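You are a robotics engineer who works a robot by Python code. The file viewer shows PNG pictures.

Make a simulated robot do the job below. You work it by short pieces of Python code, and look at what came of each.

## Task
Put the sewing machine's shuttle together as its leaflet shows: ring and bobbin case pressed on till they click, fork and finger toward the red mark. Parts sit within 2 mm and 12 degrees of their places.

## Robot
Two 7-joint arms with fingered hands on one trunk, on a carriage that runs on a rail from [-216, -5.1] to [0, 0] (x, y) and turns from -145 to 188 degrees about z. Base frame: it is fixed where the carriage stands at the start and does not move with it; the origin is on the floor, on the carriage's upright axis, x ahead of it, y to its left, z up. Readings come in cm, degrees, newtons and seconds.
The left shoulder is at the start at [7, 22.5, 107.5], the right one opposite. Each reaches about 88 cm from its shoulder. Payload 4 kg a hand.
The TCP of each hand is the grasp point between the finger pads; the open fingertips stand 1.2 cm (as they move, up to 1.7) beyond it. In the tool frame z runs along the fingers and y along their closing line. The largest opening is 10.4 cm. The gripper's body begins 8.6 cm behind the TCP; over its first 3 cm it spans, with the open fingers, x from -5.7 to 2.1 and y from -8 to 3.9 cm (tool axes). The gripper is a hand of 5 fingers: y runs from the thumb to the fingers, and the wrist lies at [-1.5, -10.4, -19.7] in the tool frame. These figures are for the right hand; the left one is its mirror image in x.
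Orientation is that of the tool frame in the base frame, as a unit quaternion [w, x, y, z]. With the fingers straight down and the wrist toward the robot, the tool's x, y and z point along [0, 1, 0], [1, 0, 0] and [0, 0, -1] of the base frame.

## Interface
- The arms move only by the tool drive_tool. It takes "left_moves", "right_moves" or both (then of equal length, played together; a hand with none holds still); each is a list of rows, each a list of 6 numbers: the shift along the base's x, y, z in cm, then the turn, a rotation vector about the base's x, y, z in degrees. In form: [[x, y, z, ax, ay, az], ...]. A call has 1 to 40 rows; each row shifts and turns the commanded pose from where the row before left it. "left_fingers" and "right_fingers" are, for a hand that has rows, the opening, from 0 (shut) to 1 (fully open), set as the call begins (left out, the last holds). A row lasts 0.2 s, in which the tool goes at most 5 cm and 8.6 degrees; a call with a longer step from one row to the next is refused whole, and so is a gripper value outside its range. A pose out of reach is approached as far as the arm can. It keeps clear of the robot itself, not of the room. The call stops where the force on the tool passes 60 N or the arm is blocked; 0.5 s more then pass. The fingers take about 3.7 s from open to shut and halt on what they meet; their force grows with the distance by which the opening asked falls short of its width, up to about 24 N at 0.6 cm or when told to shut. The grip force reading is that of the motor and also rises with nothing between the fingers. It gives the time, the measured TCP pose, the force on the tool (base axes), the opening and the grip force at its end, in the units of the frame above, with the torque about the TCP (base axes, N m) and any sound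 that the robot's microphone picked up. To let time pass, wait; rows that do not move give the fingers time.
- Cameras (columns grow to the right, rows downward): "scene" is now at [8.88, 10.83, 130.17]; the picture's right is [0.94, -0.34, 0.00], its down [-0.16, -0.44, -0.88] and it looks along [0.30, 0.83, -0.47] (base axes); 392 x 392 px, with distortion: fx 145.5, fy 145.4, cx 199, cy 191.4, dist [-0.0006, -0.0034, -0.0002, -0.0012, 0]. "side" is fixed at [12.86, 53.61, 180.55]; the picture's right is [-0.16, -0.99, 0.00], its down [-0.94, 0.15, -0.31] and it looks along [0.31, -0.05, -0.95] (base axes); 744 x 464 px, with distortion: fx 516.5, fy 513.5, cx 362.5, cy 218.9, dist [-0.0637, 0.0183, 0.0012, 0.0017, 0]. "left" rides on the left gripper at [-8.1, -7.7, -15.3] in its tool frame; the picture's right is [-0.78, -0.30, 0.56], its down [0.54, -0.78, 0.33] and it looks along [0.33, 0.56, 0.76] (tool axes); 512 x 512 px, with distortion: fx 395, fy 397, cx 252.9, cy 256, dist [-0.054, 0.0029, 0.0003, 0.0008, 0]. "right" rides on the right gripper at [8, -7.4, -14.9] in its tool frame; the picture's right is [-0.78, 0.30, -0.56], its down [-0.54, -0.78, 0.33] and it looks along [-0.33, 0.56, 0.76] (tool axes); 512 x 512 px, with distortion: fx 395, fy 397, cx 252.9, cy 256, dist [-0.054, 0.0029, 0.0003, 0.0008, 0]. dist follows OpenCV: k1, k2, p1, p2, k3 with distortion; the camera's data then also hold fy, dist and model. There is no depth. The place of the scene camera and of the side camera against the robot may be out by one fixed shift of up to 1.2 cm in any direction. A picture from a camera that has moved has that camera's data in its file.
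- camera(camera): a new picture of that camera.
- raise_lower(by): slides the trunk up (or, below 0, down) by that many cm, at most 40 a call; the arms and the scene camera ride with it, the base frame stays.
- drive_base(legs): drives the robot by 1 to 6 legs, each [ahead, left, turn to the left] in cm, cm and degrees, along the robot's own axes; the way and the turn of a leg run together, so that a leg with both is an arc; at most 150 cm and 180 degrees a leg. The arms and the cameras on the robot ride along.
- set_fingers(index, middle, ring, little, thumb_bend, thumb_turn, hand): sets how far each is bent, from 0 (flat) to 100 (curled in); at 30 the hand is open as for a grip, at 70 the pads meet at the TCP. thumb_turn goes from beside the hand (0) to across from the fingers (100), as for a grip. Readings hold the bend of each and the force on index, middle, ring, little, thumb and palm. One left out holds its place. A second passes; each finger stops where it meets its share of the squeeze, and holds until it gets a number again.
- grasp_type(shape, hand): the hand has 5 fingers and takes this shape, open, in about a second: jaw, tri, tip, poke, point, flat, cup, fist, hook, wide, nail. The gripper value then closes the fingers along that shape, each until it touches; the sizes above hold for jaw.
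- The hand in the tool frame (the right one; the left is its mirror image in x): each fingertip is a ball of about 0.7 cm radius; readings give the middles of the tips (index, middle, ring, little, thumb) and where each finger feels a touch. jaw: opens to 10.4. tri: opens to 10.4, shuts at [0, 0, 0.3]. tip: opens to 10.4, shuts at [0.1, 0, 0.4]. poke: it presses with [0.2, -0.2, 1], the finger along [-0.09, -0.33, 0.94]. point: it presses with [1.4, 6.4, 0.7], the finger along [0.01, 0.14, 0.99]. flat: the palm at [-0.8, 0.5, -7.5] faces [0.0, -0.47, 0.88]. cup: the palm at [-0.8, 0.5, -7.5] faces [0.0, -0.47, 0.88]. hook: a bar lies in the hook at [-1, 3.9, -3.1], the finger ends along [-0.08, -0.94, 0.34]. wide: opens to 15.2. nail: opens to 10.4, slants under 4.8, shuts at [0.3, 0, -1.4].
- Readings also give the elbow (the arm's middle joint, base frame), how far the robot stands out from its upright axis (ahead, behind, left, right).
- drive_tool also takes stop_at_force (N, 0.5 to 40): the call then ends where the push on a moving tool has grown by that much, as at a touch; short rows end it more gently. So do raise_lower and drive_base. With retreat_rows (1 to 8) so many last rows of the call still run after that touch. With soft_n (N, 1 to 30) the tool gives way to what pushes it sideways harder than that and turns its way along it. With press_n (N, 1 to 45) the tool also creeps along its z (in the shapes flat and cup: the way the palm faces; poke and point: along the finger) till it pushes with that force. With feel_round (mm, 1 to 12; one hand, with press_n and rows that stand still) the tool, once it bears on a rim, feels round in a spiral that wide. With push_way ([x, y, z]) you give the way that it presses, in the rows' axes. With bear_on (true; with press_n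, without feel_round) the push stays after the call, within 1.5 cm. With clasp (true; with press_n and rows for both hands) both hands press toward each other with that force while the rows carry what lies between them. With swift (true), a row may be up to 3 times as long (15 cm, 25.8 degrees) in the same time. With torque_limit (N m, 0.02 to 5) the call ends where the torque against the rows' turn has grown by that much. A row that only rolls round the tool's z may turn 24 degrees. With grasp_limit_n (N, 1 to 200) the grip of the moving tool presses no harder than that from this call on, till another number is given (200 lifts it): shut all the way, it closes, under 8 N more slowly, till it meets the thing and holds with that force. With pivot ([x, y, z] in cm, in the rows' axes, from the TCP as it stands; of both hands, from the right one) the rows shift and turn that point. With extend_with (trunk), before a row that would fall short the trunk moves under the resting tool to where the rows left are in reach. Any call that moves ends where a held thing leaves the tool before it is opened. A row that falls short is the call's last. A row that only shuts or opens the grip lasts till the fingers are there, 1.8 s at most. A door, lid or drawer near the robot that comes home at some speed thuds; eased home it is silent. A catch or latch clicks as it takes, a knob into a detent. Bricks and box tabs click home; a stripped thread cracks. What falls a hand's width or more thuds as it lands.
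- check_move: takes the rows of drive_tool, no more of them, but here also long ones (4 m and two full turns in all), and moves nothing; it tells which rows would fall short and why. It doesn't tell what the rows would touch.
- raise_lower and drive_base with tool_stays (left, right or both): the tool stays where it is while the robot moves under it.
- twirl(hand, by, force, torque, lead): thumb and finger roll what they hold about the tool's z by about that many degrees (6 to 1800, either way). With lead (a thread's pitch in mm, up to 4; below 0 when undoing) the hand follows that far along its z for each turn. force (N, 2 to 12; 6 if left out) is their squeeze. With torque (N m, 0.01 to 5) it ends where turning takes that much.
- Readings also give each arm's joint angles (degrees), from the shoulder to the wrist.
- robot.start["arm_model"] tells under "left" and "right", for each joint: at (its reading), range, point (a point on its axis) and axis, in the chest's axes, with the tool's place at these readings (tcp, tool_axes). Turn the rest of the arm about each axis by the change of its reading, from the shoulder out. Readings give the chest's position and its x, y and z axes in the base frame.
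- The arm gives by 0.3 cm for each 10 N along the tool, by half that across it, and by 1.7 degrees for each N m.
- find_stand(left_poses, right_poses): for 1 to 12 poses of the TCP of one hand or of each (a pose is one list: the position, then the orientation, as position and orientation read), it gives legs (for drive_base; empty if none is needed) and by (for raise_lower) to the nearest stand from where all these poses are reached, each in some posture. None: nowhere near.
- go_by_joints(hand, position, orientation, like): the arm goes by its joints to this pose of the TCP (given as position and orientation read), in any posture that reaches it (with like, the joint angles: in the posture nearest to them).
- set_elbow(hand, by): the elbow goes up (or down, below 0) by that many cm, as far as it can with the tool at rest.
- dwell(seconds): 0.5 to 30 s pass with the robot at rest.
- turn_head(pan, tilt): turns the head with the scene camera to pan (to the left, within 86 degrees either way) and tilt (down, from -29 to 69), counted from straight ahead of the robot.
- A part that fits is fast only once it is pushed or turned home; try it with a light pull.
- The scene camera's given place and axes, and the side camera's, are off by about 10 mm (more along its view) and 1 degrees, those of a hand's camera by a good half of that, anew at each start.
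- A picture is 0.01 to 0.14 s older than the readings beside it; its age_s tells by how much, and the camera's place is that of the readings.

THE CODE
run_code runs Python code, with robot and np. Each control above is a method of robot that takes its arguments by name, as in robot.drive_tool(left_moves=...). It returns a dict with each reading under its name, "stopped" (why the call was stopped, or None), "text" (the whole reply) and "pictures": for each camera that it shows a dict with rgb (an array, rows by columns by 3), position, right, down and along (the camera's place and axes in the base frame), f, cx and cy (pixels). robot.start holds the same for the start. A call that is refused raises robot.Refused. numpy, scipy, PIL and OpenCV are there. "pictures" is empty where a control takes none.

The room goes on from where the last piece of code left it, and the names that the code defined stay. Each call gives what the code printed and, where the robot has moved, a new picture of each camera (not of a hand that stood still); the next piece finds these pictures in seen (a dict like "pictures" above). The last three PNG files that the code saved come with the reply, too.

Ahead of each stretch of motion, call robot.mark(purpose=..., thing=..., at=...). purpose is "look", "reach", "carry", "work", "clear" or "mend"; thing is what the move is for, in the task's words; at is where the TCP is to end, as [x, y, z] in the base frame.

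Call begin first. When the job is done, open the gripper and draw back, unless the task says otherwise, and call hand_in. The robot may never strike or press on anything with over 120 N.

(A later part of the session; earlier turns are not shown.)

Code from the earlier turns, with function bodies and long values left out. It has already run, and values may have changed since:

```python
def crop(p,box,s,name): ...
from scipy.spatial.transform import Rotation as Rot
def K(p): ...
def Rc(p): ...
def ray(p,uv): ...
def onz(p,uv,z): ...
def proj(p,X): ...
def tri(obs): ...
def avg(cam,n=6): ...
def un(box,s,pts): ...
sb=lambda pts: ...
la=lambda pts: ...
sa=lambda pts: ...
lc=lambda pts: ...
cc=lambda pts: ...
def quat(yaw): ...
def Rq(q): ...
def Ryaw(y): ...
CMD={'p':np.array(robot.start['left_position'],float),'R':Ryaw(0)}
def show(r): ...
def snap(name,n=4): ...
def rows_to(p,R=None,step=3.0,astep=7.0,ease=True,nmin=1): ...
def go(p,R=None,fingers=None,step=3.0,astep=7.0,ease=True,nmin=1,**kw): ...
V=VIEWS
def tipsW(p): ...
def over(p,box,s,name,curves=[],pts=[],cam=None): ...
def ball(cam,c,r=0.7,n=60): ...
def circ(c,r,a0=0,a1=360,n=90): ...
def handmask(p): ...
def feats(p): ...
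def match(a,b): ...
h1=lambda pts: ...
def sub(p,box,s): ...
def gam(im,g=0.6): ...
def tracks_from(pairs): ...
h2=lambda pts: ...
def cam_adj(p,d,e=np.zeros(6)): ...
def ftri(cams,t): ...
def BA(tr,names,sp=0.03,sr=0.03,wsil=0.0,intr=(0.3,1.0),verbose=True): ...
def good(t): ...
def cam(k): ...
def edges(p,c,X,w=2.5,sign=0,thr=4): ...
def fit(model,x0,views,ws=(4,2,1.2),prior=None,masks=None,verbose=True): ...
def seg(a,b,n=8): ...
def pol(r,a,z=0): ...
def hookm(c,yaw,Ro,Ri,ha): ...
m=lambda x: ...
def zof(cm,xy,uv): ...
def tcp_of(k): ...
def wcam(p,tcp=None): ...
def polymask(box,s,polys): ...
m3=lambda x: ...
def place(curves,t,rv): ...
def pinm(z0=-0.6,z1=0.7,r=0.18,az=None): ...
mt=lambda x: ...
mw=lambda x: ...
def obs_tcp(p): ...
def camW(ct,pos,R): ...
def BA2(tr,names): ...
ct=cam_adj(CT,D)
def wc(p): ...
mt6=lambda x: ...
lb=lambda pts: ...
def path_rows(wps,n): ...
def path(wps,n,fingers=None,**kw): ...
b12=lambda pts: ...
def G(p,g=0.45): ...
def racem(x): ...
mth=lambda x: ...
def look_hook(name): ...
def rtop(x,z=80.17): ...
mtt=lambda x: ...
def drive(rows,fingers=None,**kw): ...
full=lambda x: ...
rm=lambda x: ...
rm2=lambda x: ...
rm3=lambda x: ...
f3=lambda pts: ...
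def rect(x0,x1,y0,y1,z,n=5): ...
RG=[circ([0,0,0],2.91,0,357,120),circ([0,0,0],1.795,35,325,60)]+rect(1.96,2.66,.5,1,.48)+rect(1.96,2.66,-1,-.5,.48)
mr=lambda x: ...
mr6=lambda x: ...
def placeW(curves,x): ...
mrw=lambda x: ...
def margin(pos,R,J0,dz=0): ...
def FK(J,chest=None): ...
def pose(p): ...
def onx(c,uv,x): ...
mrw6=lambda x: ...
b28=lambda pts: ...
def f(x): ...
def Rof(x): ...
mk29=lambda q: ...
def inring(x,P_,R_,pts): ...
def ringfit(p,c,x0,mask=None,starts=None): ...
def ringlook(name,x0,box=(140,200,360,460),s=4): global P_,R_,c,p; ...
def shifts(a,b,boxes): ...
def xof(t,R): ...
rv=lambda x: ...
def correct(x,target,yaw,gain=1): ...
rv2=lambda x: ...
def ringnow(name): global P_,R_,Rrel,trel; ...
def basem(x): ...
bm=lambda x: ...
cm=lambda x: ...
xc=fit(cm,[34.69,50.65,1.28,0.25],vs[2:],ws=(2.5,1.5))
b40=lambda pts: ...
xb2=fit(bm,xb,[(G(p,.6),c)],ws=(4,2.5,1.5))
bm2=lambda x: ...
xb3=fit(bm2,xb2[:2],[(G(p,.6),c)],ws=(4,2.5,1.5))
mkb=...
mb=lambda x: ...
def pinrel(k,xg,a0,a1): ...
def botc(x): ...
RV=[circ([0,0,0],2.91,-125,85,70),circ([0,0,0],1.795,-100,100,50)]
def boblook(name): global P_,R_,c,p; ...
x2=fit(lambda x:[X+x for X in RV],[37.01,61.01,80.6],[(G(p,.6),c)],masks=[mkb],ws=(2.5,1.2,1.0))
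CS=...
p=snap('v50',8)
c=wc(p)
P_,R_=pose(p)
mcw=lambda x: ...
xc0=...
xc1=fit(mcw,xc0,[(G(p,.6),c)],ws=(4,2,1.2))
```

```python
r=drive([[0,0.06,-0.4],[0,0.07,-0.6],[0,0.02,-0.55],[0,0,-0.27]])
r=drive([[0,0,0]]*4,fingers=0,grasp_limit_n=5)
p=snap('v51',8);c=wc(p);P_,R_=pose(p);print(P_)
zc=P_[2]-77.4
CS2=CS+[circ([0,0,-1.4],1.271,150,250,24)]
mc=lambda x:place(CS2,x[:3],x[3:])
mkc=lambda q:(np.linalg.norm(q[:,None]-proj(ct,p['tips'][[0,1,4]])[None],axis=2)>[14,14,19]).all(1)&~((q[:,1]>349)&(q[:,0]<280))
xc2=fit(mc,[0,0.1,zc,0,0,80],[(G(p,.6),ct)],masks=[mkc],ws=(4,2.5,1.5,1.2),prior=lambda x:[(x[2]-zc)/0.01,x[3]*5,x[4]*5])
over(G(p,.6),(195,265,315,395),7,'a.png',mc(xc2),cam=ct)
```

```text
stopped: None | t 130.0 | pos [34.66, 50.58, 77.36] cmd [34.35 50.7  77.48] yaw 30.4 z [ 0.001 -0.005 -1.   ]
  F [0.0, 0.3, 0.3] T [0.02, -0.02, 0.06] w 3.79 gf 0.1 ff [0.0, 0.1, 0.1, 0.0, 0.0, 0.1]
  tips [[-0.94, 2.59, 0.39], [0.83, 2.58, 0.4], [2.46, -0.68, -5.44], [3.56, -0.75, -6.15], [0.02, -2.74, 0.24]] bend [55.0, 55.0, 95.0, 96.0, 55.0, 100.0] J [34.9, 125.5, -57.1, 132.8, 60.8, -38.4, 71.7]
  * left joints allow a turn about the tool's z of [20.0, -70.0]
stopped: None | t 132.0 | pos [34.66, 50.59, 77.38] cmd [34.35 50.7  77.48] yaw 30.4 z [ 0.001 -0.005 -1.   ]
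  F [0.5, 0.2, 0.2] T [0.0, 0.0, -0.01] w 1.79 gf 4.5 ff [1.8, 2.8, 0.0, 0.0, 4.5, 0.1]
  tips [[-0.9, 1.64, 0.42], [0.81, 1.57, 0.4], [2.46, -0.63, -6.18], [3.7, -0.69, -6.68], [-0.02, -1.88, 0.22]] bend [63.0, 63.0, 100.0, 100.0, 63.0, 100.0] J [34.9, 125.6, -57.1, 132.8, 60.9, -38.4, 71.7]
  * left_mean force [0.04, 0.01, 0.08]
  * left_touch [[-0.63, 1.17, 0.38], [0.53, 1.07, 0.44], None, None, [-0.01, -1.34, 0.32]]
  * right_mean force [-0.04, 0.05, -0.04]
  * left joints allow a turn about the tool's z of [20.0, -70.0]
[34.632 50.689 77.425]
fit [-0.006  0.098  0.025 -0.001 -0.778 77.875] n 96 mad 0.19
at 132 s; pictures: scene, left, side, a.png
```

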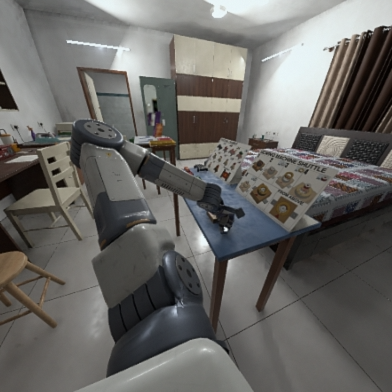

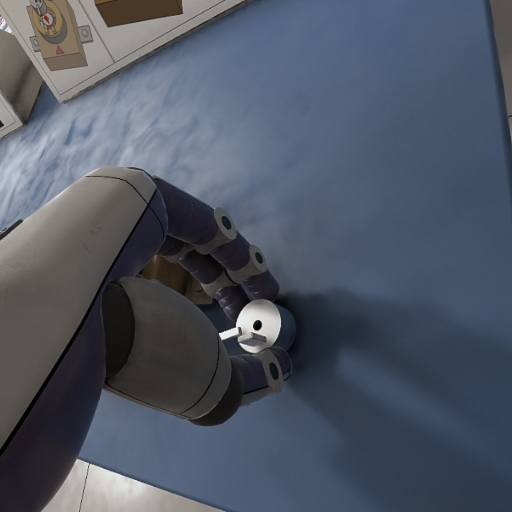

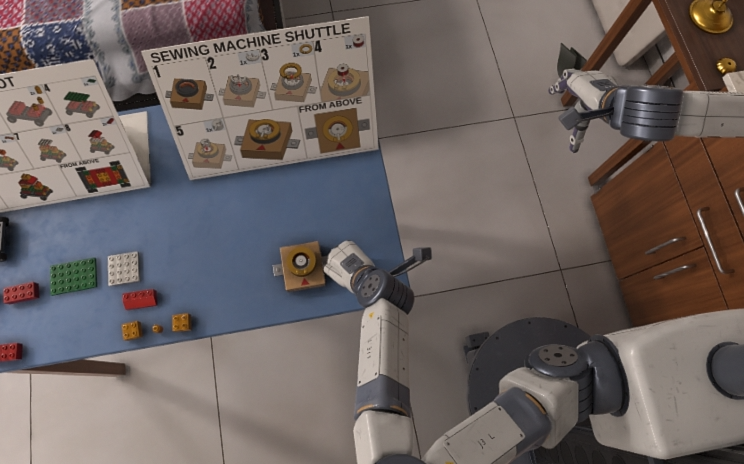

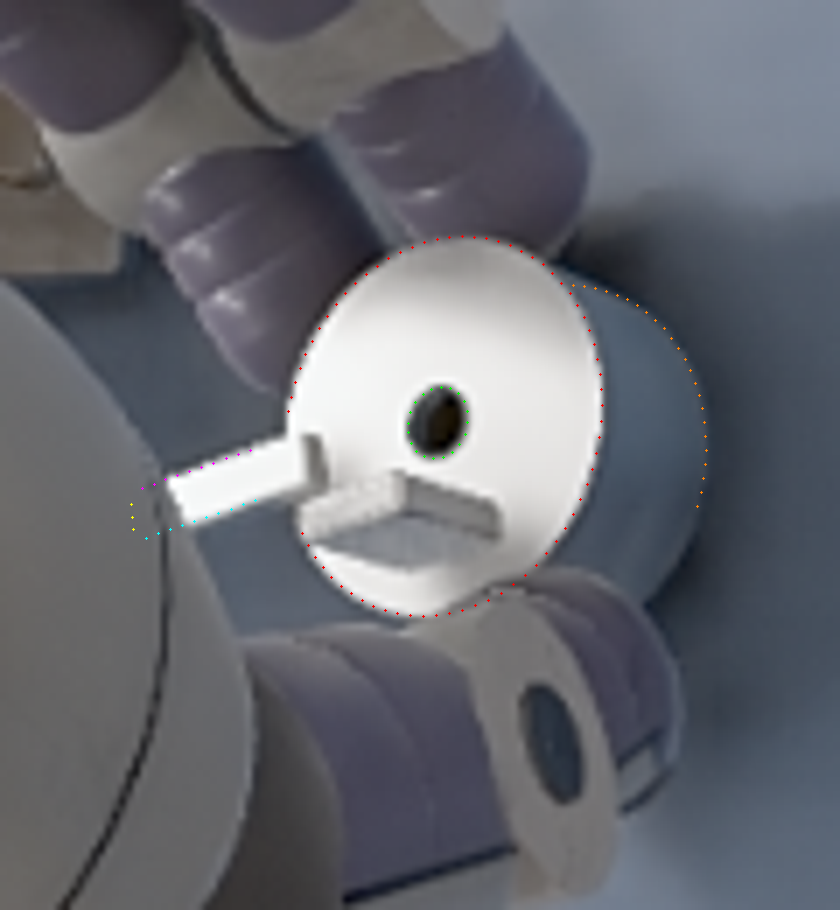

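```python
robot.mark(purpose='carry',thing='bobbin case',at=[37.1,60.93,81.9])
r=path([(0.38,[34.4,51.2,82.2],48),(0.75,[36.3,59.3,83.6],96),(1,[36.8,60.88,82.6],102.8)],18)
def casec(x,z=-1.4): return P_+R_.apply(place([[[0,0,z]]],x[:3],x[3:])[0][0])
RV2=[circ([0,0,0],2.91,-95,105,70),circ([0,0,0],1.795,-45,80,40),circ([0,0,0],2.91,140,165,10)]
def caselook(name):
    global p,c,P_,R_
    p=snap(name,8);c=wc(p);P_,R_=pose(p);print(P_)
    x=fit(mc,xc2,[(G(p,.6),ct)],masks=[mkc],ws=(2,1.5,1.2),prior=lambda x:[(x[2]-zc)/0.01])
    x2=fit(lambda x:[X+x for X in RV2],[37.02,61.0,80.62],[(G(p,.6),c)],masks=[mkc],ws=(2.5,1.5,1.2,1.0),prior=lambda x:[(x[2]-80.61)/0.15])
    print('case bottom',casec(x),'rel',casec(x)-x2,'top rel',casec(x,0)-x2)
    over(G(p,.6),(190,260,350,410),6,'a.png',[X+x2 for X in RV2]+[P_+R_.apply(X) for X in mc(x)]+placeW(RG[2:],[*x2,181]),cam=c)
    return casec(x)-x2
rel=caselook('v52')
```

```text
max step 1.71 9.1
Traceback (most recent call last):
  File "code79", line 3, in <module>
    r=path([(0.38,[34.4,51.2,82.2],48),(0.75,[36.3,59.3,83.6],96),(1,[36.8,60.88,82.6],102.8)],18)
  File "code28", line 15, in path
    return drive(rows,fingers,**kw)
  File "code34", line 7, in drive
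    r=robot.drive_tool(left_moves=rows,**kw)
Refused: row 10 steps farther than a row can; nothing moved
at 132 s; pictures: scene, side
```

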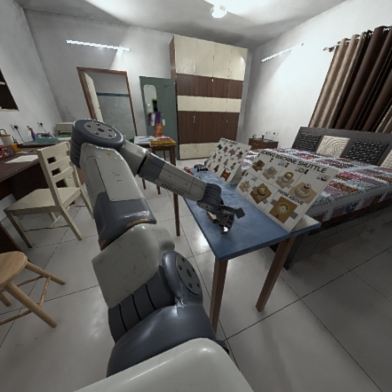

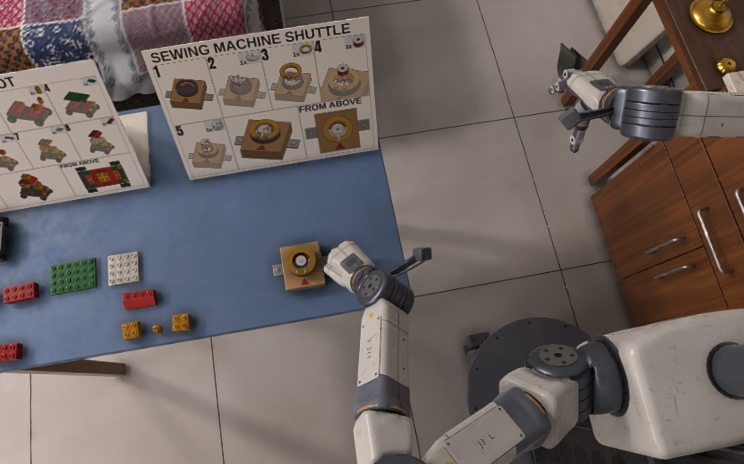

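```python
def casec(x,z=-1.4): return P_+R_.apply(place([[[0,0,z]]],x[:3],x[3:])[0][0])
RV2=[circ([0,0,0],2.91,-95,105,70),circ([0,0,0],1.795,-45,80,40),circ([0,0,0],2.91,140,165,10)]
def caselook(name):
    global p,c,P_,R_
    p=snap(name,8);c=wc(p);P_,R_=pose(p);print(P_)
    x=fit(mc,xc2,[(G(p,.6),ct)],masks=[mkc],ws=(2,1.5,1.2),prior=lambda x:[(x[2]-zc)/0.01])
    x2=fit(lambda x:[X+x for X in RV2],[37.02,61.0,80.62],[(G(p,.6),c)],masks=[mkc],ws=(2.5,1.5,1.2,1.0),prior=lambda x:[(x[2]-80.61)/0.15])
    print('case bottom',casec(x),'rel',casec(x)-x2,'top rel',casec(x,0)-x2)
    over(G(p,.6),(190,260,350,410),6,'a.png',[X+x2 for X in RV2]+[P_+R_.apply(X) for X in mc(x)]+placeW(RG[2:],[*x2,181]),cam=c)
    return casec(x)-x2
r=path([(0.38,[34.4,51.2,82.2],52),(0.75,[36.3,59.3,83.6],95),(1,[36.8,60.88,82.6],102.8)],20)
rel=caselook('v52')
```

```text
max step 1.54 7.1
stopped: None | t 136.4 | pos [37.12, 60.97, 82.45] cmd [36.8  60.88 82.6 ] yaw 103.0 z [ 0.003 -0.006 -1.   ]
  F [-0.1, 0.4, -1.2] T [0.0, 0.01, 0.01] w 1.92 gf 5.1 ff [2.2, 2.7, 0.1, 0.0, 5.2, 0.1]
  tips [[-0.9, 1.64, 0.42], [0.85, 1.64, 0.48], [2.46, -0.47, -6.41], [3.66, -0.63, -6.95], [-0.03, -1.77, 0.32]] bend [63.0, 63.0, 100.0, 100.0, 62.0, 100.0] J [8.7, 112.6, -18.6, 108.0, 75.5, -91.0, 117.3]
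  * left_touch [[-0.69, 1.09, 0.41], [0.56, 1.07, 0.39], None, None, [0.05, -1.29, 0.31]]
  * left joints allow a turn about the tool's z of [190.0, -110.0]
[37.086 61.06  82.538]
fit [ 0.049  0.137  0.025  0.559 -3.069 77.238] n 88 mad 0.14
fit [36.931 61.017 80.595] n 81 mad 0.11
case bottom [37.087 61.178 81.115] rel [0.156 0.161 0.52 ] top rel [0.076 0.165 1.917]
at 136 s; pictures: scene, left, side, a.png
```

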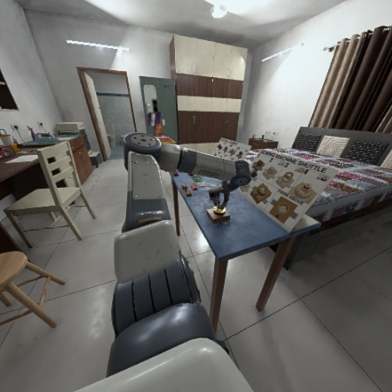

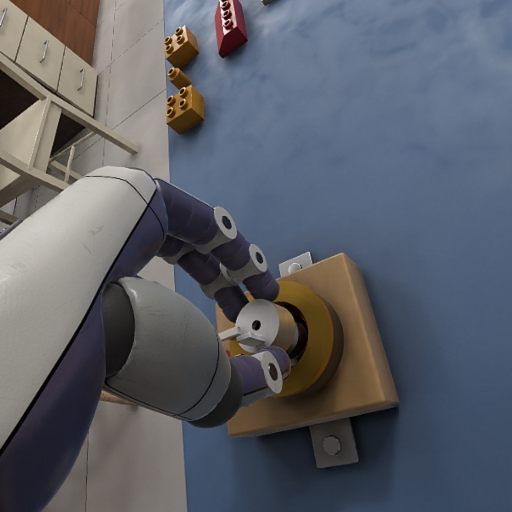

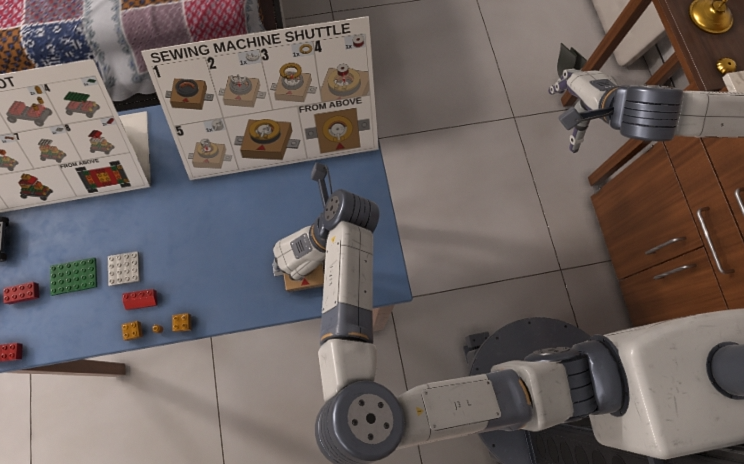

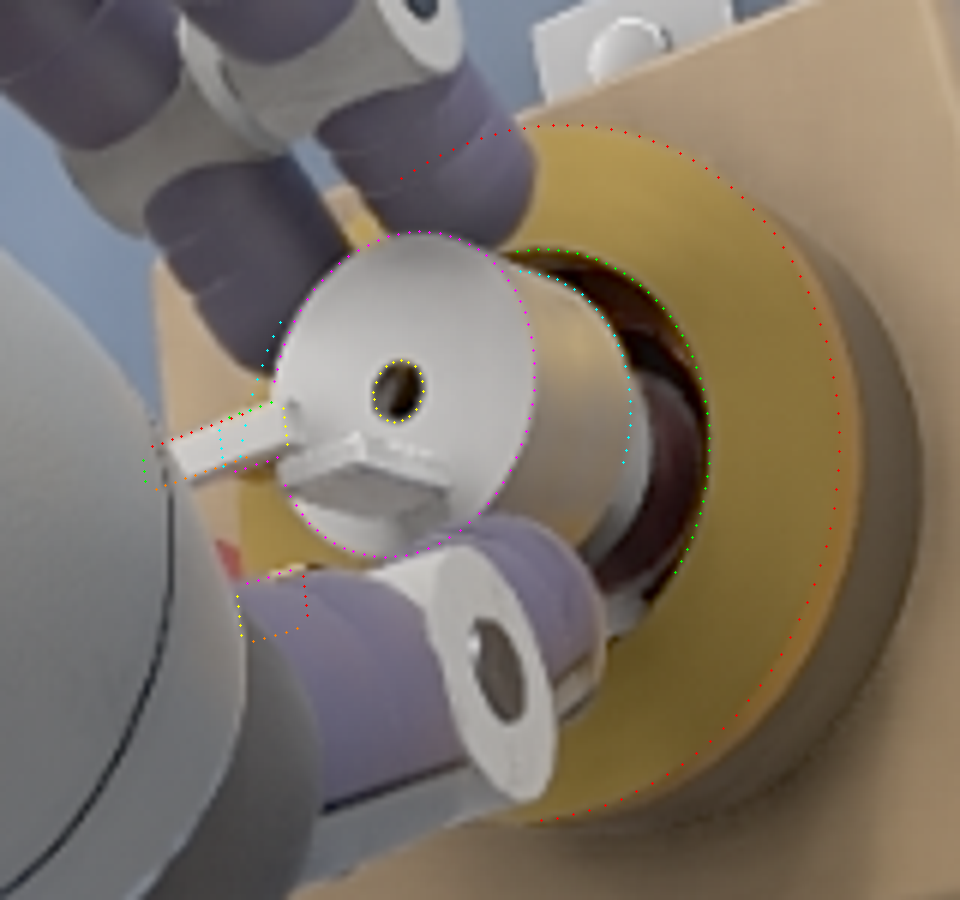

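```python
x51=fit(mc,xc2,[(G(V['v51'],.6),ct)],masks=[mkc],ws=(2,1.5,1.2),prior=lambda x:[(x[2]-zc)/0.01])
for k in ['v50','v40']:
    cc_=wc(V[k]);az=np.degrees(np.arctan2(*(cc_['position']-[34.7,50.7,0])[[1,0]]))
    fit(lambda x:[circ([x[0],x[1],76+x[2]],x[3],130,450,70),circ([x[0],x[1],76],x[3],az-70,az+70,40)],[*(xc1[:2] if k=='v50' else xc[:2]),1.4,1.27],[(G(V[k],.6),cc_)],ws=(2,1.5,1.2))
for k in ['v44','v43']:
    cc_=wc(V[k]);az=np.degrees(np.arctan2(*(cc_['position']-[28.4,57.2,0])[[1,0]]))
    fit(lambda x:[circ([x[0],x[1],76+x[2]],x[3],0,355,70),circ([x[0],x[1],76],x[3],az-70,az+70,40)],[*(xb3 if k=='v44' else xb2[:2]),1.1,1.03],[(G(V[k],.6),cc_)],ws=(2,1.5,1.2))
print(onz(c,un((190,260),6,[(640,385),(650,430),(645,480),(622,530),(595,565)]),80.275)-[36.931,61.017,0])
shifts(V['v51'],V['v52'],[(248,317,266,333),(222,328,236,343)])
```

```text
fit [-0.006  0.098  0.025  0.09  -0.855 77.803] n 92 mad 0.19
fit [34.66  50.757  1.419  1.272] n 110 mad 0.10
fit [34.705 50.647  1.409  1.271] n 105 mad 0.10
fit [28.348 57.242  1.042  1.034] n 102 mad 0.09
fit [28.303 57.403  0.811  1.046] n 104 mad 0.10
[[ 1.099  0.396 80.275]
 [ 1.119 -0.    80.275]
 [ 0.996 -0.395 80.275]
 [ 0.713 -0.745 80.275]
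 [ 0.416 -0.966 80.275]]
(248, 317, 266, 333) [-1.12 -0.21]
(222, 328, 236, 343) [ 3.78 -2.27]
at 136 s; pictures: none, as the robot has not moved
```

```python
r=drive([[0,-0.05,-0.2,0.2,1.1,0.35],[0,-0.05,-0.2,0.2,1.1,0.35]])
rel=caselook('v53')
```

```text
stopped: None | t 137.0 | pos [37.09, 60.88, 82.31] cmd [36.8  60.78 82.2 ] yaw 103.7 z [-0.033  0.01  -0.999]
  F [-0.3, -0.2, -0.2] T [0.01, 0.02, 0.05] w 1.92 gf 4.9 ff [2.2, 2.6, 0.0, 0.0, 5.2, 0.0]
  tips [[-0.9, 1.64, 0.42], [0.85, 1.64, 0.48], [2.46, -0.47, -6.41], [3.66, -0.63, -6.95], [-0.03, -1.77, 0.32]] bend [63.0, 63.0, 100.0, 100.0, 62.0, 100.0] J [4.2, 111.9, -14.6, 107.2, 75.2, -93.5, 117.8]
  * left_touch [[-0.7, 1.06, 0.41], [0.64, 1.05, 0.43], None, None, [0.1, -1.35, 0.32]]
  * left joints allow a turn about the tool's z of [190.0, -100.0]
[37.118 60.932 82.27 ]
fit [ 0.043  0.132  0.025  0.872 -3.393 76.861] n 92 mad 0.12
fit [36.981 61.    80.406] n 65 mad 0.14
case bottom [37.083 61.063 80.85 ] rel [0.102 0.063 0.444] top rel [0.064 0.05  1.843]
at 137 s; pictures: scene, left, side, a.png
```

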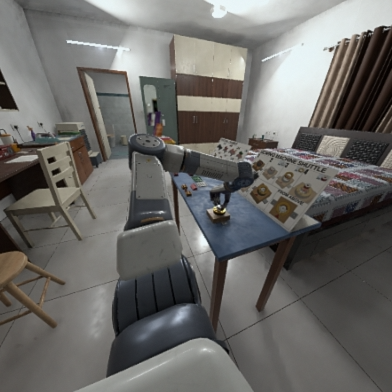

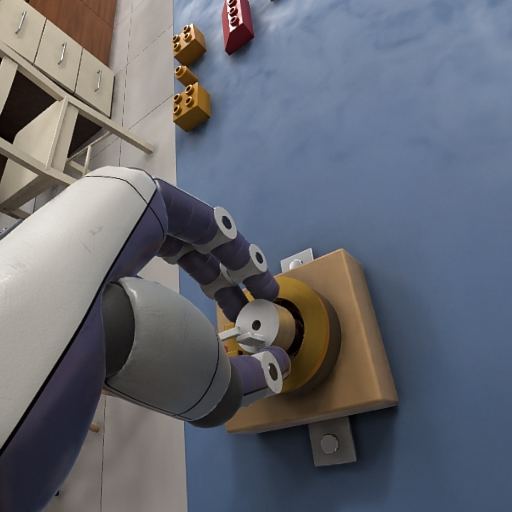

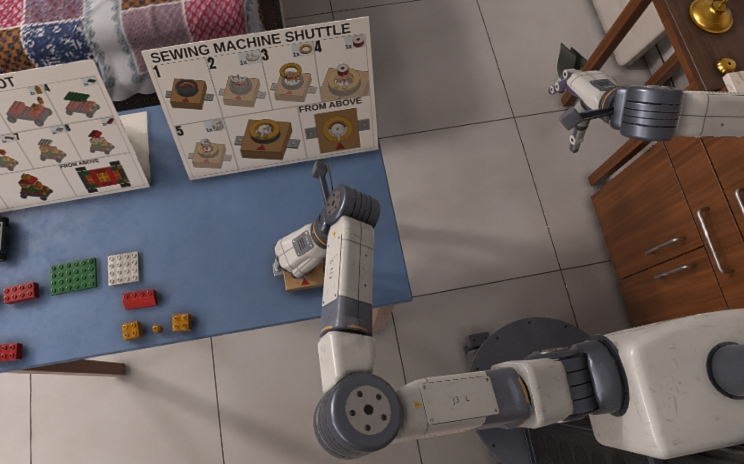

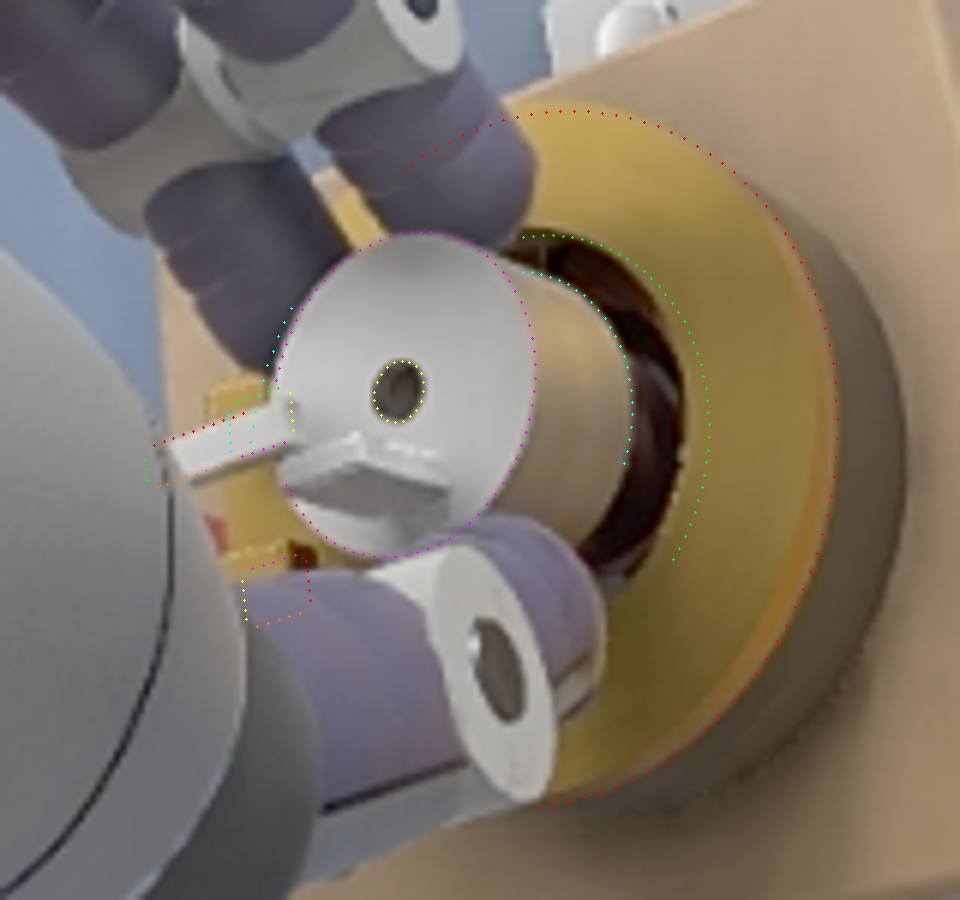

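```python
RV2=[circ([0,0,0],2.91,-95,105,70),circ([0,0,0],1.795,-45,80,40),circ([0,0,-.36],2.91,-80,20,30),circ([0,0,-1.76],2.91,-90,30,30)]
def caselook(name):
    global p,c,P_,R_
    p=V[name] if name in V else snap(name,8);c=wc(p);P_,R_=pose(p);print(P_);pg=G(p,.6)
    x=fit(mc,xc2,[(pg,ct)],masks=[mkc],ws=(2,1.5,1.2),prior=lambda x:[(x[2]-zc)/0.01])
    best=None
    for dx in (-.15,0,.15):
        for dy in (-.1,.1):
            x2=fit(lambda x:[X+x for X in RV2],[36.95+dx,61.02+dy,80.6],[(pg,c)],masks=[mkc],ws=(2.5,1.5,1.0),prior=lambda x:[(x[2]-80.6)/0.1],verbose=False);sc=0
            for X in RV2:
                q,n,ok=edges(pg,c,X+x2,1.0,thr=2.5); sc+=(ok&(np.abs(((proj(c,X+x2)-q)*n).sum(1))<0.5)).sum()
            if best is None or sc>best[0]: best=(sc,x2)
    x2=best[1];print(best)
    print('case bottom',casec(x),'rel',casec(x)-x2,'top rel',casec(x,0)-x2)
    over(pg,(190,260,350,410),6,'a.png',[X+x2 for X in RV2]+[P_+R_.apply(X) for X in mc(x)]+placeW(RG[2:],[*x2,181]),cam=c)
    return casec(x)-x2
rel=caselook('v52');rel=caselook('v53')
```

```text
[37.086 61.06  82.538]
fit [ 0.049  0.137  0.025  0.559 -3.069 77.238] n 88 mad 0.14
(np.int64(135), array([36.945, 61.005, 80.614]))
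case bottom [37.087 61.178 81.115] rel [0.142 0.172 0.5  ] top rel [0.063 0.177 1.898]
[37.118 60.932 82.27 ]
fit [ 0.043  0.132  0.025  0.872 -3.393 76.861] n 92 mad 0.12
(np.int64(131), array([36.942, 61.016, 80.72 ]))
case bottom [37.083 61.063 80.85 ] rel [0.141 0.047 0.13 ] top rel [0.102 0.034 1.529]
at 137 s; pictures: a.png
```

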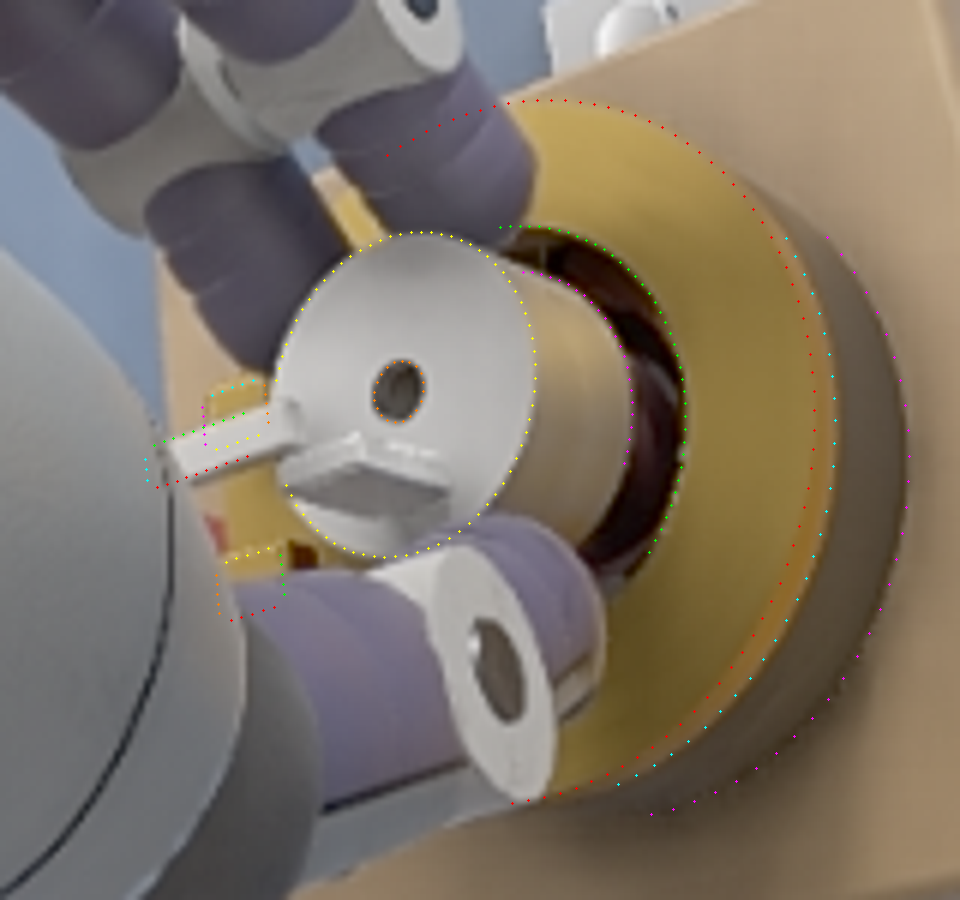

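```python
r=drive([[-0.04,-0.01,-0.06]]+[[0,0,-0.06]]*13,stop_at_force=2)
rel=caselook('v54')
```

```text
stopped: stopped in row 9 (left hand): the force on the tool changed by as much as was asked; the commanded pose now lies on the row's line, as far along as the tool got | t 139.3 | pos [37.13, 60.95, 81.81] cmd [36.76  60.77  81.826] yaw 103.7 z [-0.031  0.008 -0.999]
  F [0.1, -0.1, 1.0] T [0.01, 0.0, 0.0] w 1.92 gf 4.5 ff [2.2, 2.8, 0.0, 0.0, 6.2, 0.1]
  tips [[-0.9, 1.64, 0.42], [0.85, 1.64, 0.48], [2.46, -0.47, -6.41], [3.66, -0.63, -6.95], [-0.03, -1.77, 0.32]] bend [63.0, 63.0, 100.0, 100.0, 62.0, 100.0] J [4.5, 111.7, -15.2, 107.4, 74.9, -93.2, 118.0]
  * left_touch [[-0.72, 1.18, 0.43], [0.65, 1.12, 0.36], None, None, [-0.02, -1.28, 0.36]]
  * left joints allow a turn about the tool's z of [190.0, -100.0]
  * stopped in row 9 (left hand) the force on the tool changed by as much as was asked; the commanded pose now lies on the row's line, as far along as the tool got
[37.103 60.994 81.869]
fit [ 0.043  0.141  0.025  0.887 -3.305 76.925] n 92 mad 0.19
(np.int64(134), array([37.025, 61.046, 80.67 ]))
case bottom [37.067 61.131 80.449] rel [ 0.042  0.085 -0.222] top rel [0.003 0.075 1.178]
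at 139 s; pictures: scene, left, side, a.png
```

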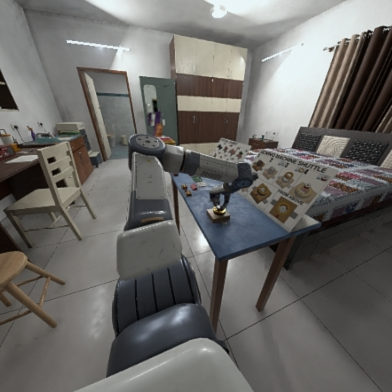

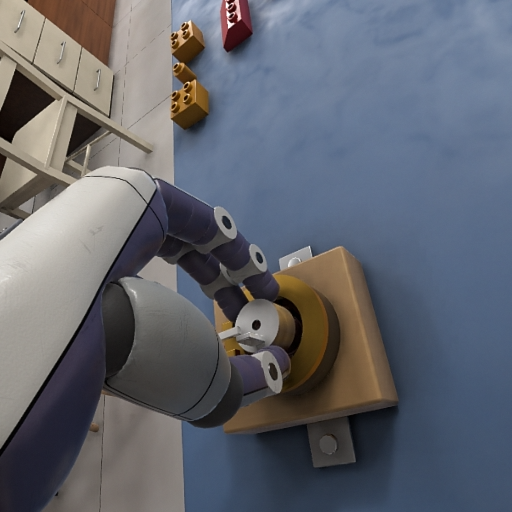

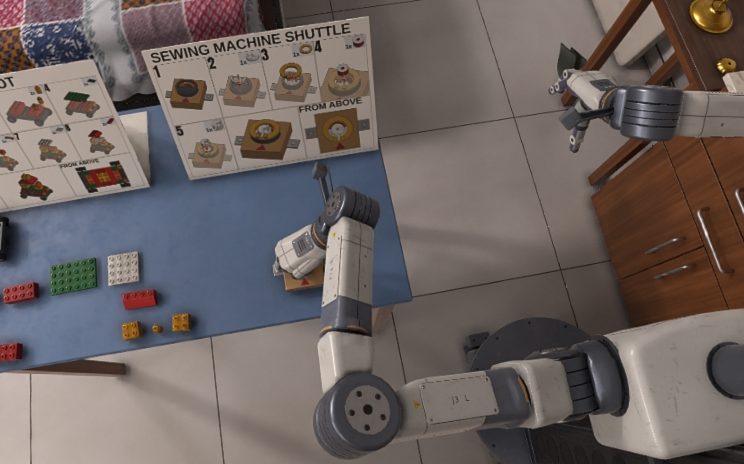

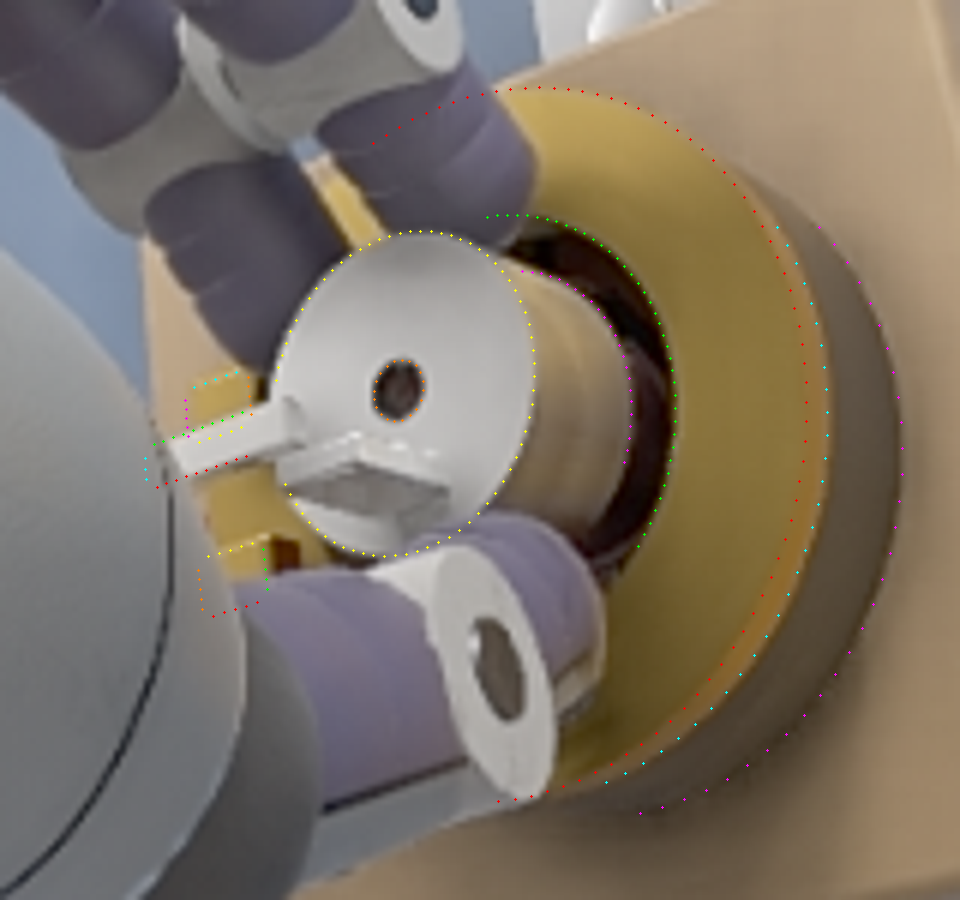

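```python
robot.mark(purpose='clear',thing='bobbin case',at=[37.1,61.0,81.9])
r=drive([[0,0,0]]*3,fingers=0.30)
def seatlook(name,z0=0.0):
    global p,c,P_,R_
    p=V[name] if name in V else snap(name,8);c=wc(p);P_,R_=pose(p);print(P_);pg=G(p,.6)
    xg,model=ringfit(p,c,np.array([37.0,61.03,80.62,180,0,0]),mask=mkc)
    xs=fit(lambda x:placeW(CS,[*x[:4]]),[xg[0]+0.06,xg[1],xg[2]+z0,180.5],[(pg,c)],masks=[mkc],ws=(3,2,1.2))
    print('case rel ring',xs[:4]-xg[:4])
    u=proj(c,xg[:3])[0].astype(int)
    over(pg,(u[0]-75,u[1]-75,u[0]+85,u[1]+75),6,'a.png',model(xg)+placeW(CS,xs),cam=c)
    return xg,xs
xg,xs=seatlook('v55')
```

```text
stopped: None | t 140.8 | pos [37.14, 60.94, 81.81] cmd [36.76  60.77  81.826] yaw 103.7 z [-0.031  0.008 -0.999]
  F [0.4, -0.3, 0.5] T [-0.03, 0.02, 0.03] w 3.23 gf 0.0 ff [0.1, 0.1, 0.0, 0.1, 0.6, 0.0]
  tips [[-0.93, 2.15, 0.35], [0.96, 2.39, 0.45], [2.55, -0.75, -5.61], [3.56, -0.79, -6.24], [0.02, -2.5, 0.26]] bend [58.0, 57.0, 95.0, 96.0, 57.0, 100.0] J [4.5, 111.7, -15.2, 107.4, 74.9, -93.2, 118.1]
  * left_mean force [0.05, -0.07, 0.32]
  * left_touch [None, None, None, None, [-0.22, -2.8, 1.28]]
  * right_mean force [0.15, -0.1, 0.05]
  * left joints allow a turn about the tool's z of [190.0, -100.0]
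[37.109 60.987 81.87 ]
ring (np.int64(153), array([ 37.028,  61.054,  80.647, 179.667,   0.28 ,  -0.584]))
fit [ 37.104  60.996  80.878 179.768] n 93 mad 0.10
case rel ring [ 0.076 -0.058  0.231  0.101]
at 141 s; pictures: scene, left, side, a.png
```

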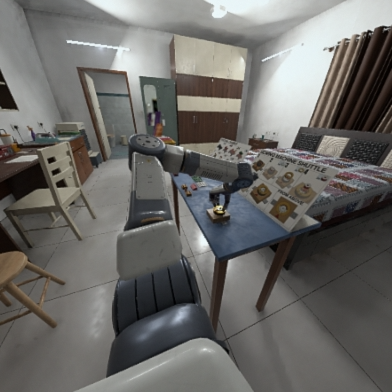

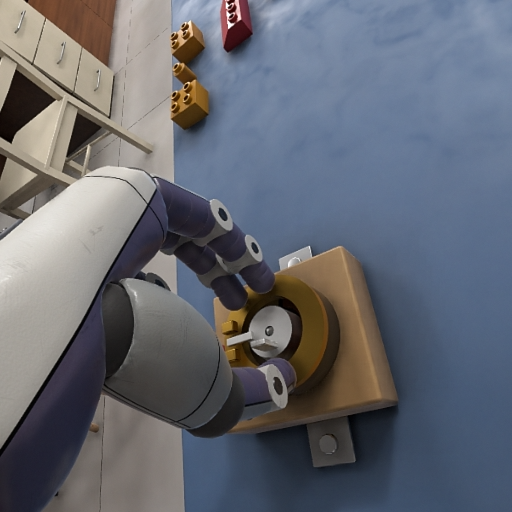

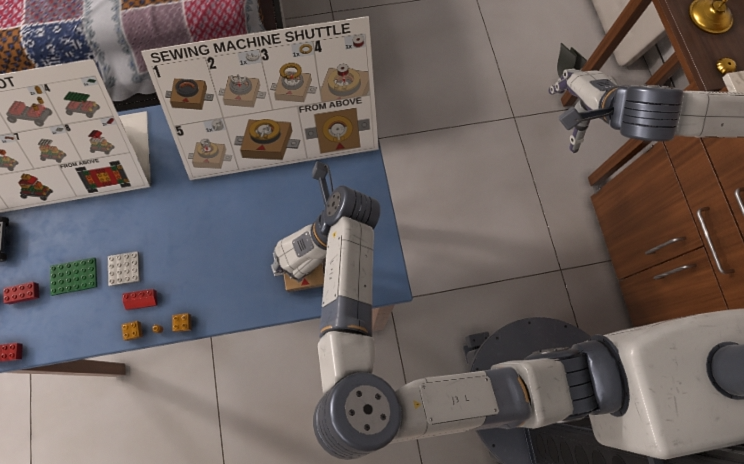

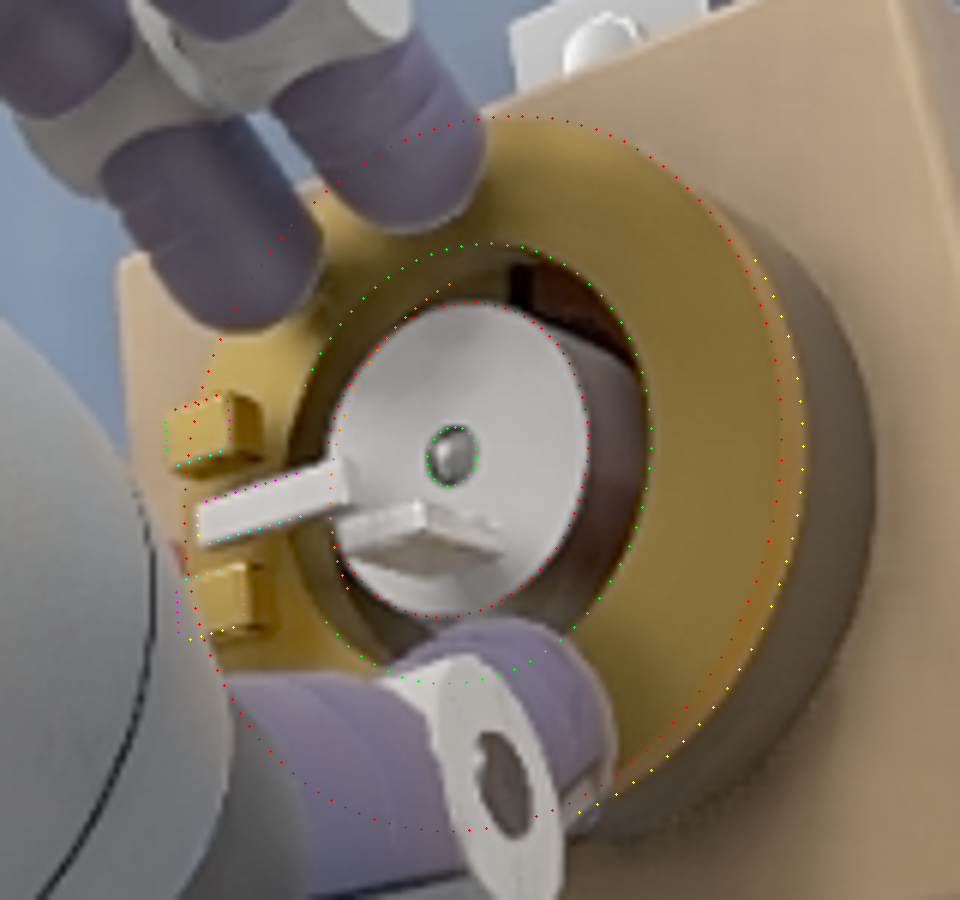

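```python
Rp=Rot.from_rotvec(np.radians(-9)*pol(1,100))*Ryaw(100)
nail=np.array([1.33,2.48,1.26])
off=P_-CMD['p']
cp=xs[:3]+[-0.12,0.55,0]
tgt=cp-Rp.apply(nail); print(tgt, 'tips at contact',tgt+Rp.apply(p['tips'][[0,1,4]])-xs[:3])
robot.mark(purpose='reach',thing='bobbin case',at=list(map(float,np.round(tgt,2))))
d=tgt+[0,0,0.45]-P_; rv=np.degrees((Rp*CMD['R'].inv()).as_rotvec()); print(d,rv)
rows=[[0,0,0.45,0,0,0]]+[list(np.r_[d[:2]*k,dz,rv*k]) for k,dz in zip((0.15,0.35,0.35,0.15),(0.4,0.15,(d[2]-1.0)/2,(d[2]-1.0)/2))]
t=robot.check_move(left_moves=rows)['text'];assert 'every row is in reach' in t,t
r=drive(rows)
p=snap('v56',8);c=wc(p);P_,R_=pose(p)
def mkf(q): return (np.linalg.norm(q[:,None]-proj(ct,p['tips'][[0,1,4]])[None],axis=2)>[16,16,19]).all(1)
xg56,model=ringfit(p,c,xg,mask=mkf)
print('nail rel lid',P_+R_.apply(nail)-(xg56[:3]+xs[:3]-xg[:3]))
u=proj(c,xg56[:3])[0].astype(int)
over(G(p,.6),(u[0]-75,u[1]-75,u[0]+85,u[1]+75),6,'a.png',model(xg56)+placeW(CS,xs+xg56[:4]-xg[:4]),[P_+R_.apply(nail)],cam=c)
```

```text
[38.514 59.297 82.33 ] tips at contact [[ 1.995  0.588  1.252]
 [ 0.131  0.503  0.858]
 [ 1.865 -4.157  1.193]]
[ 1.406 -1.69   0.91 ] [  1.381 -11.002  -3.559]
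stopped: None | t 142.2 | pos [38.53, 59.2, 82.78] cmd [38.166 59.08  82.736] yaw 100.1 z [ 0.158  0.028 -0.987]
  F [-1.2, 0.2, -0.1] T [0.01, -0.01, 0.02] w 3.1 gf 0.0 ff [0.0, 0.0, 0.0, 0.0, 0.1, 0.0]
  tips [[-0.93, 2.15, 0.35], [0.96, 2.39, 0.45], [2.55, -0.75, -5.61], [3.56, -0.79, -6.24], [0.03, -2.32, 0.26]] bend [58.0, 57.0, 95.0, 96.0, 58.0, 100.0] J [15.5, 113.3, -24.1, 115.3, 70.9, -85.5, 124.8]
  * left joints allow a turn about the tool's z of [70.0, -70.0]
ring (np.int64(121), array([ 36.963,  61.109,  80.56 , 179.047,  -0.672,   0.221]))
nail rel lid [-0.11   0.383  0.565]
at 142 s; pictures: scene, left, side, a.png
```

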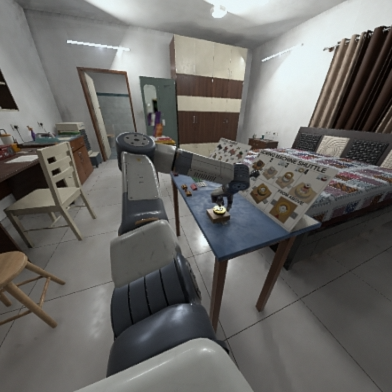

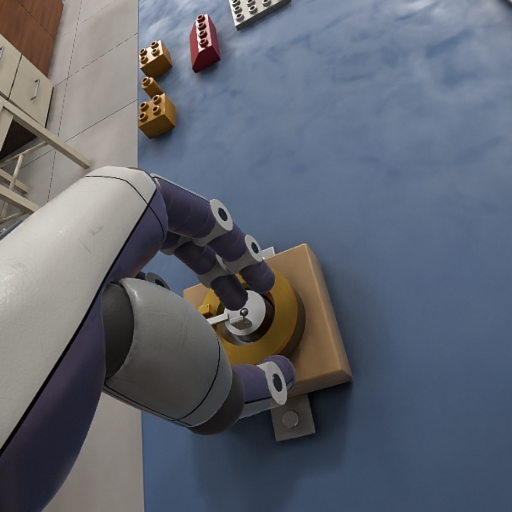

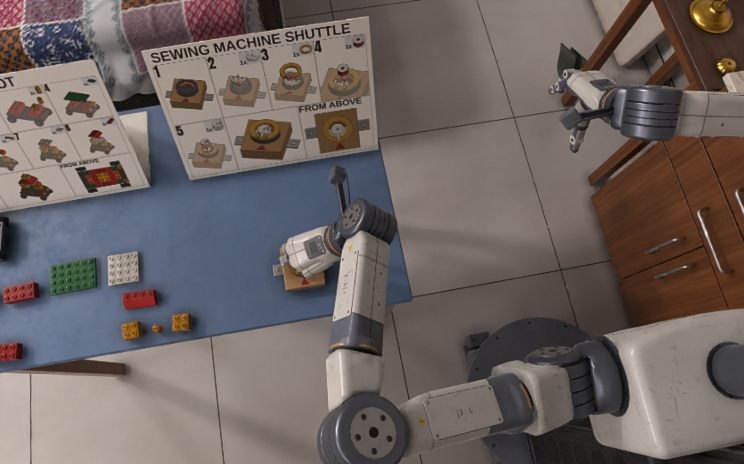

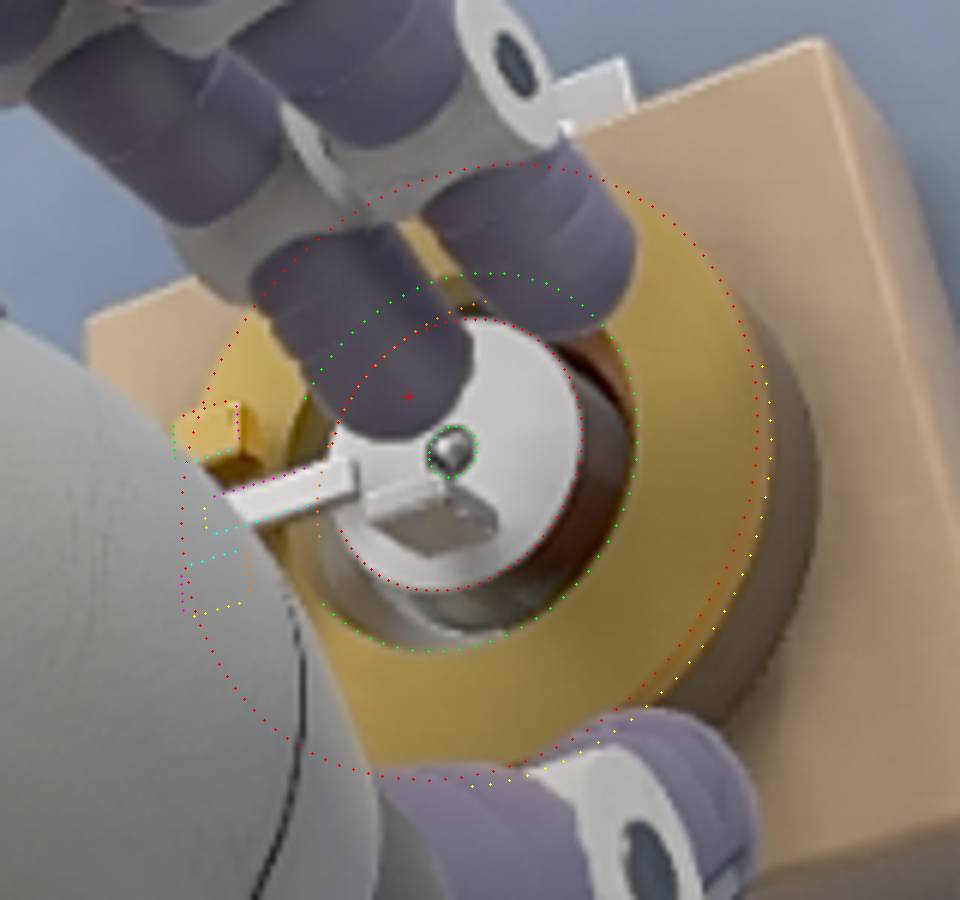

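```python
robot.mark(purpose='work',thing='bobbin case',at=[38.53,59.38,82.05])
r=drive([[0,0.09,-0.12],[0,0.09,-0.12]]+[[0,0,-0.08]]*17,stop_at_force=7)
def seatlook(name,z0=0.0):
    global p,c,P_,R_
    p=V[name] if name in V else snap(name,8);c=wc(p);P_,R_=pose(p);print(P_);pg=G(p,.6)
    xg,model=ringfit(p,c,np.array([37.0,61.05,80.6,180,0,0]),mask=mkf)
    xs=fit(lambda x:placeW(CS,[*x[:4]]),[xg[0]+0.06,xg[1]-0.02,xg[2]+z0,180.5],[(pg,c)],masks=[mkf],ws=(3,2,1.2))
    print('case rel ring',xs[:4]-xg[:4])
    u=proj(c,xg[:3])[0].astype(int)
    over(pg,(u[0]-75,u[1]-75,u[0]+85,u[1]+75),6,'a.png',model(xg)+placeW(CS,xs),cam=c)
    return xg,xs
xg57,xs57=seatlook('v57')
```

```text
stopped: stopped in row 17 (left hand): the force on the tool changed by as much as was asked; the commanded pose now lies on the row's line, as far along as the tool got | t 146.0 | pos [38.33, 59.31, 82.07] cmd [38.166 59.26  81.974] yaw 100.0 z [ 0.155  0.032 -0.987]
  F [0.0, 0.7, 4.2] T [0.08, 0.03, 0.03] w 3.07 gf 0.1 ff [0.1, 6.2, 0.1, 0.0, 0.0, 0.0]
  tips [[-0.93, 2.15, 0.35], [0.89, 2.16, 0.4], [2.55, -0.75, -5.61], [3.56, -0.79, -6.24], [0.03, -2.32, 0.26]] bend [58.0, 58.0, 95.0, 96.0, 58.0, 100.0] J [15.4, 112.8, -25.2, 115.3, 69.8, -84.8, 125.2]
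  * left_touch [None, [1.22, 1.98, 1.18], None, None, None]
  * left joints allow a turn about the tool's z of [70.0, -70.0]
  * heard snap
  * stopped in row 17 (left hand) the force on the tool changed by as much as was asked; the commanded pose now lies on the row's line, as far along as the tool got
[38.39  59.339 82.032]
ring (np.int64(122), array([ 36.985,  61.018,  80.67 , 179.433,   0.101,  -0.425]))
fit [ 36.965  60.978  80.743 179.887] n 60 mad 0.10
case rel ring [-0.019 -0.04   0.073  0.454]
at 146 s; pictures: scene, left, side, a.png
```

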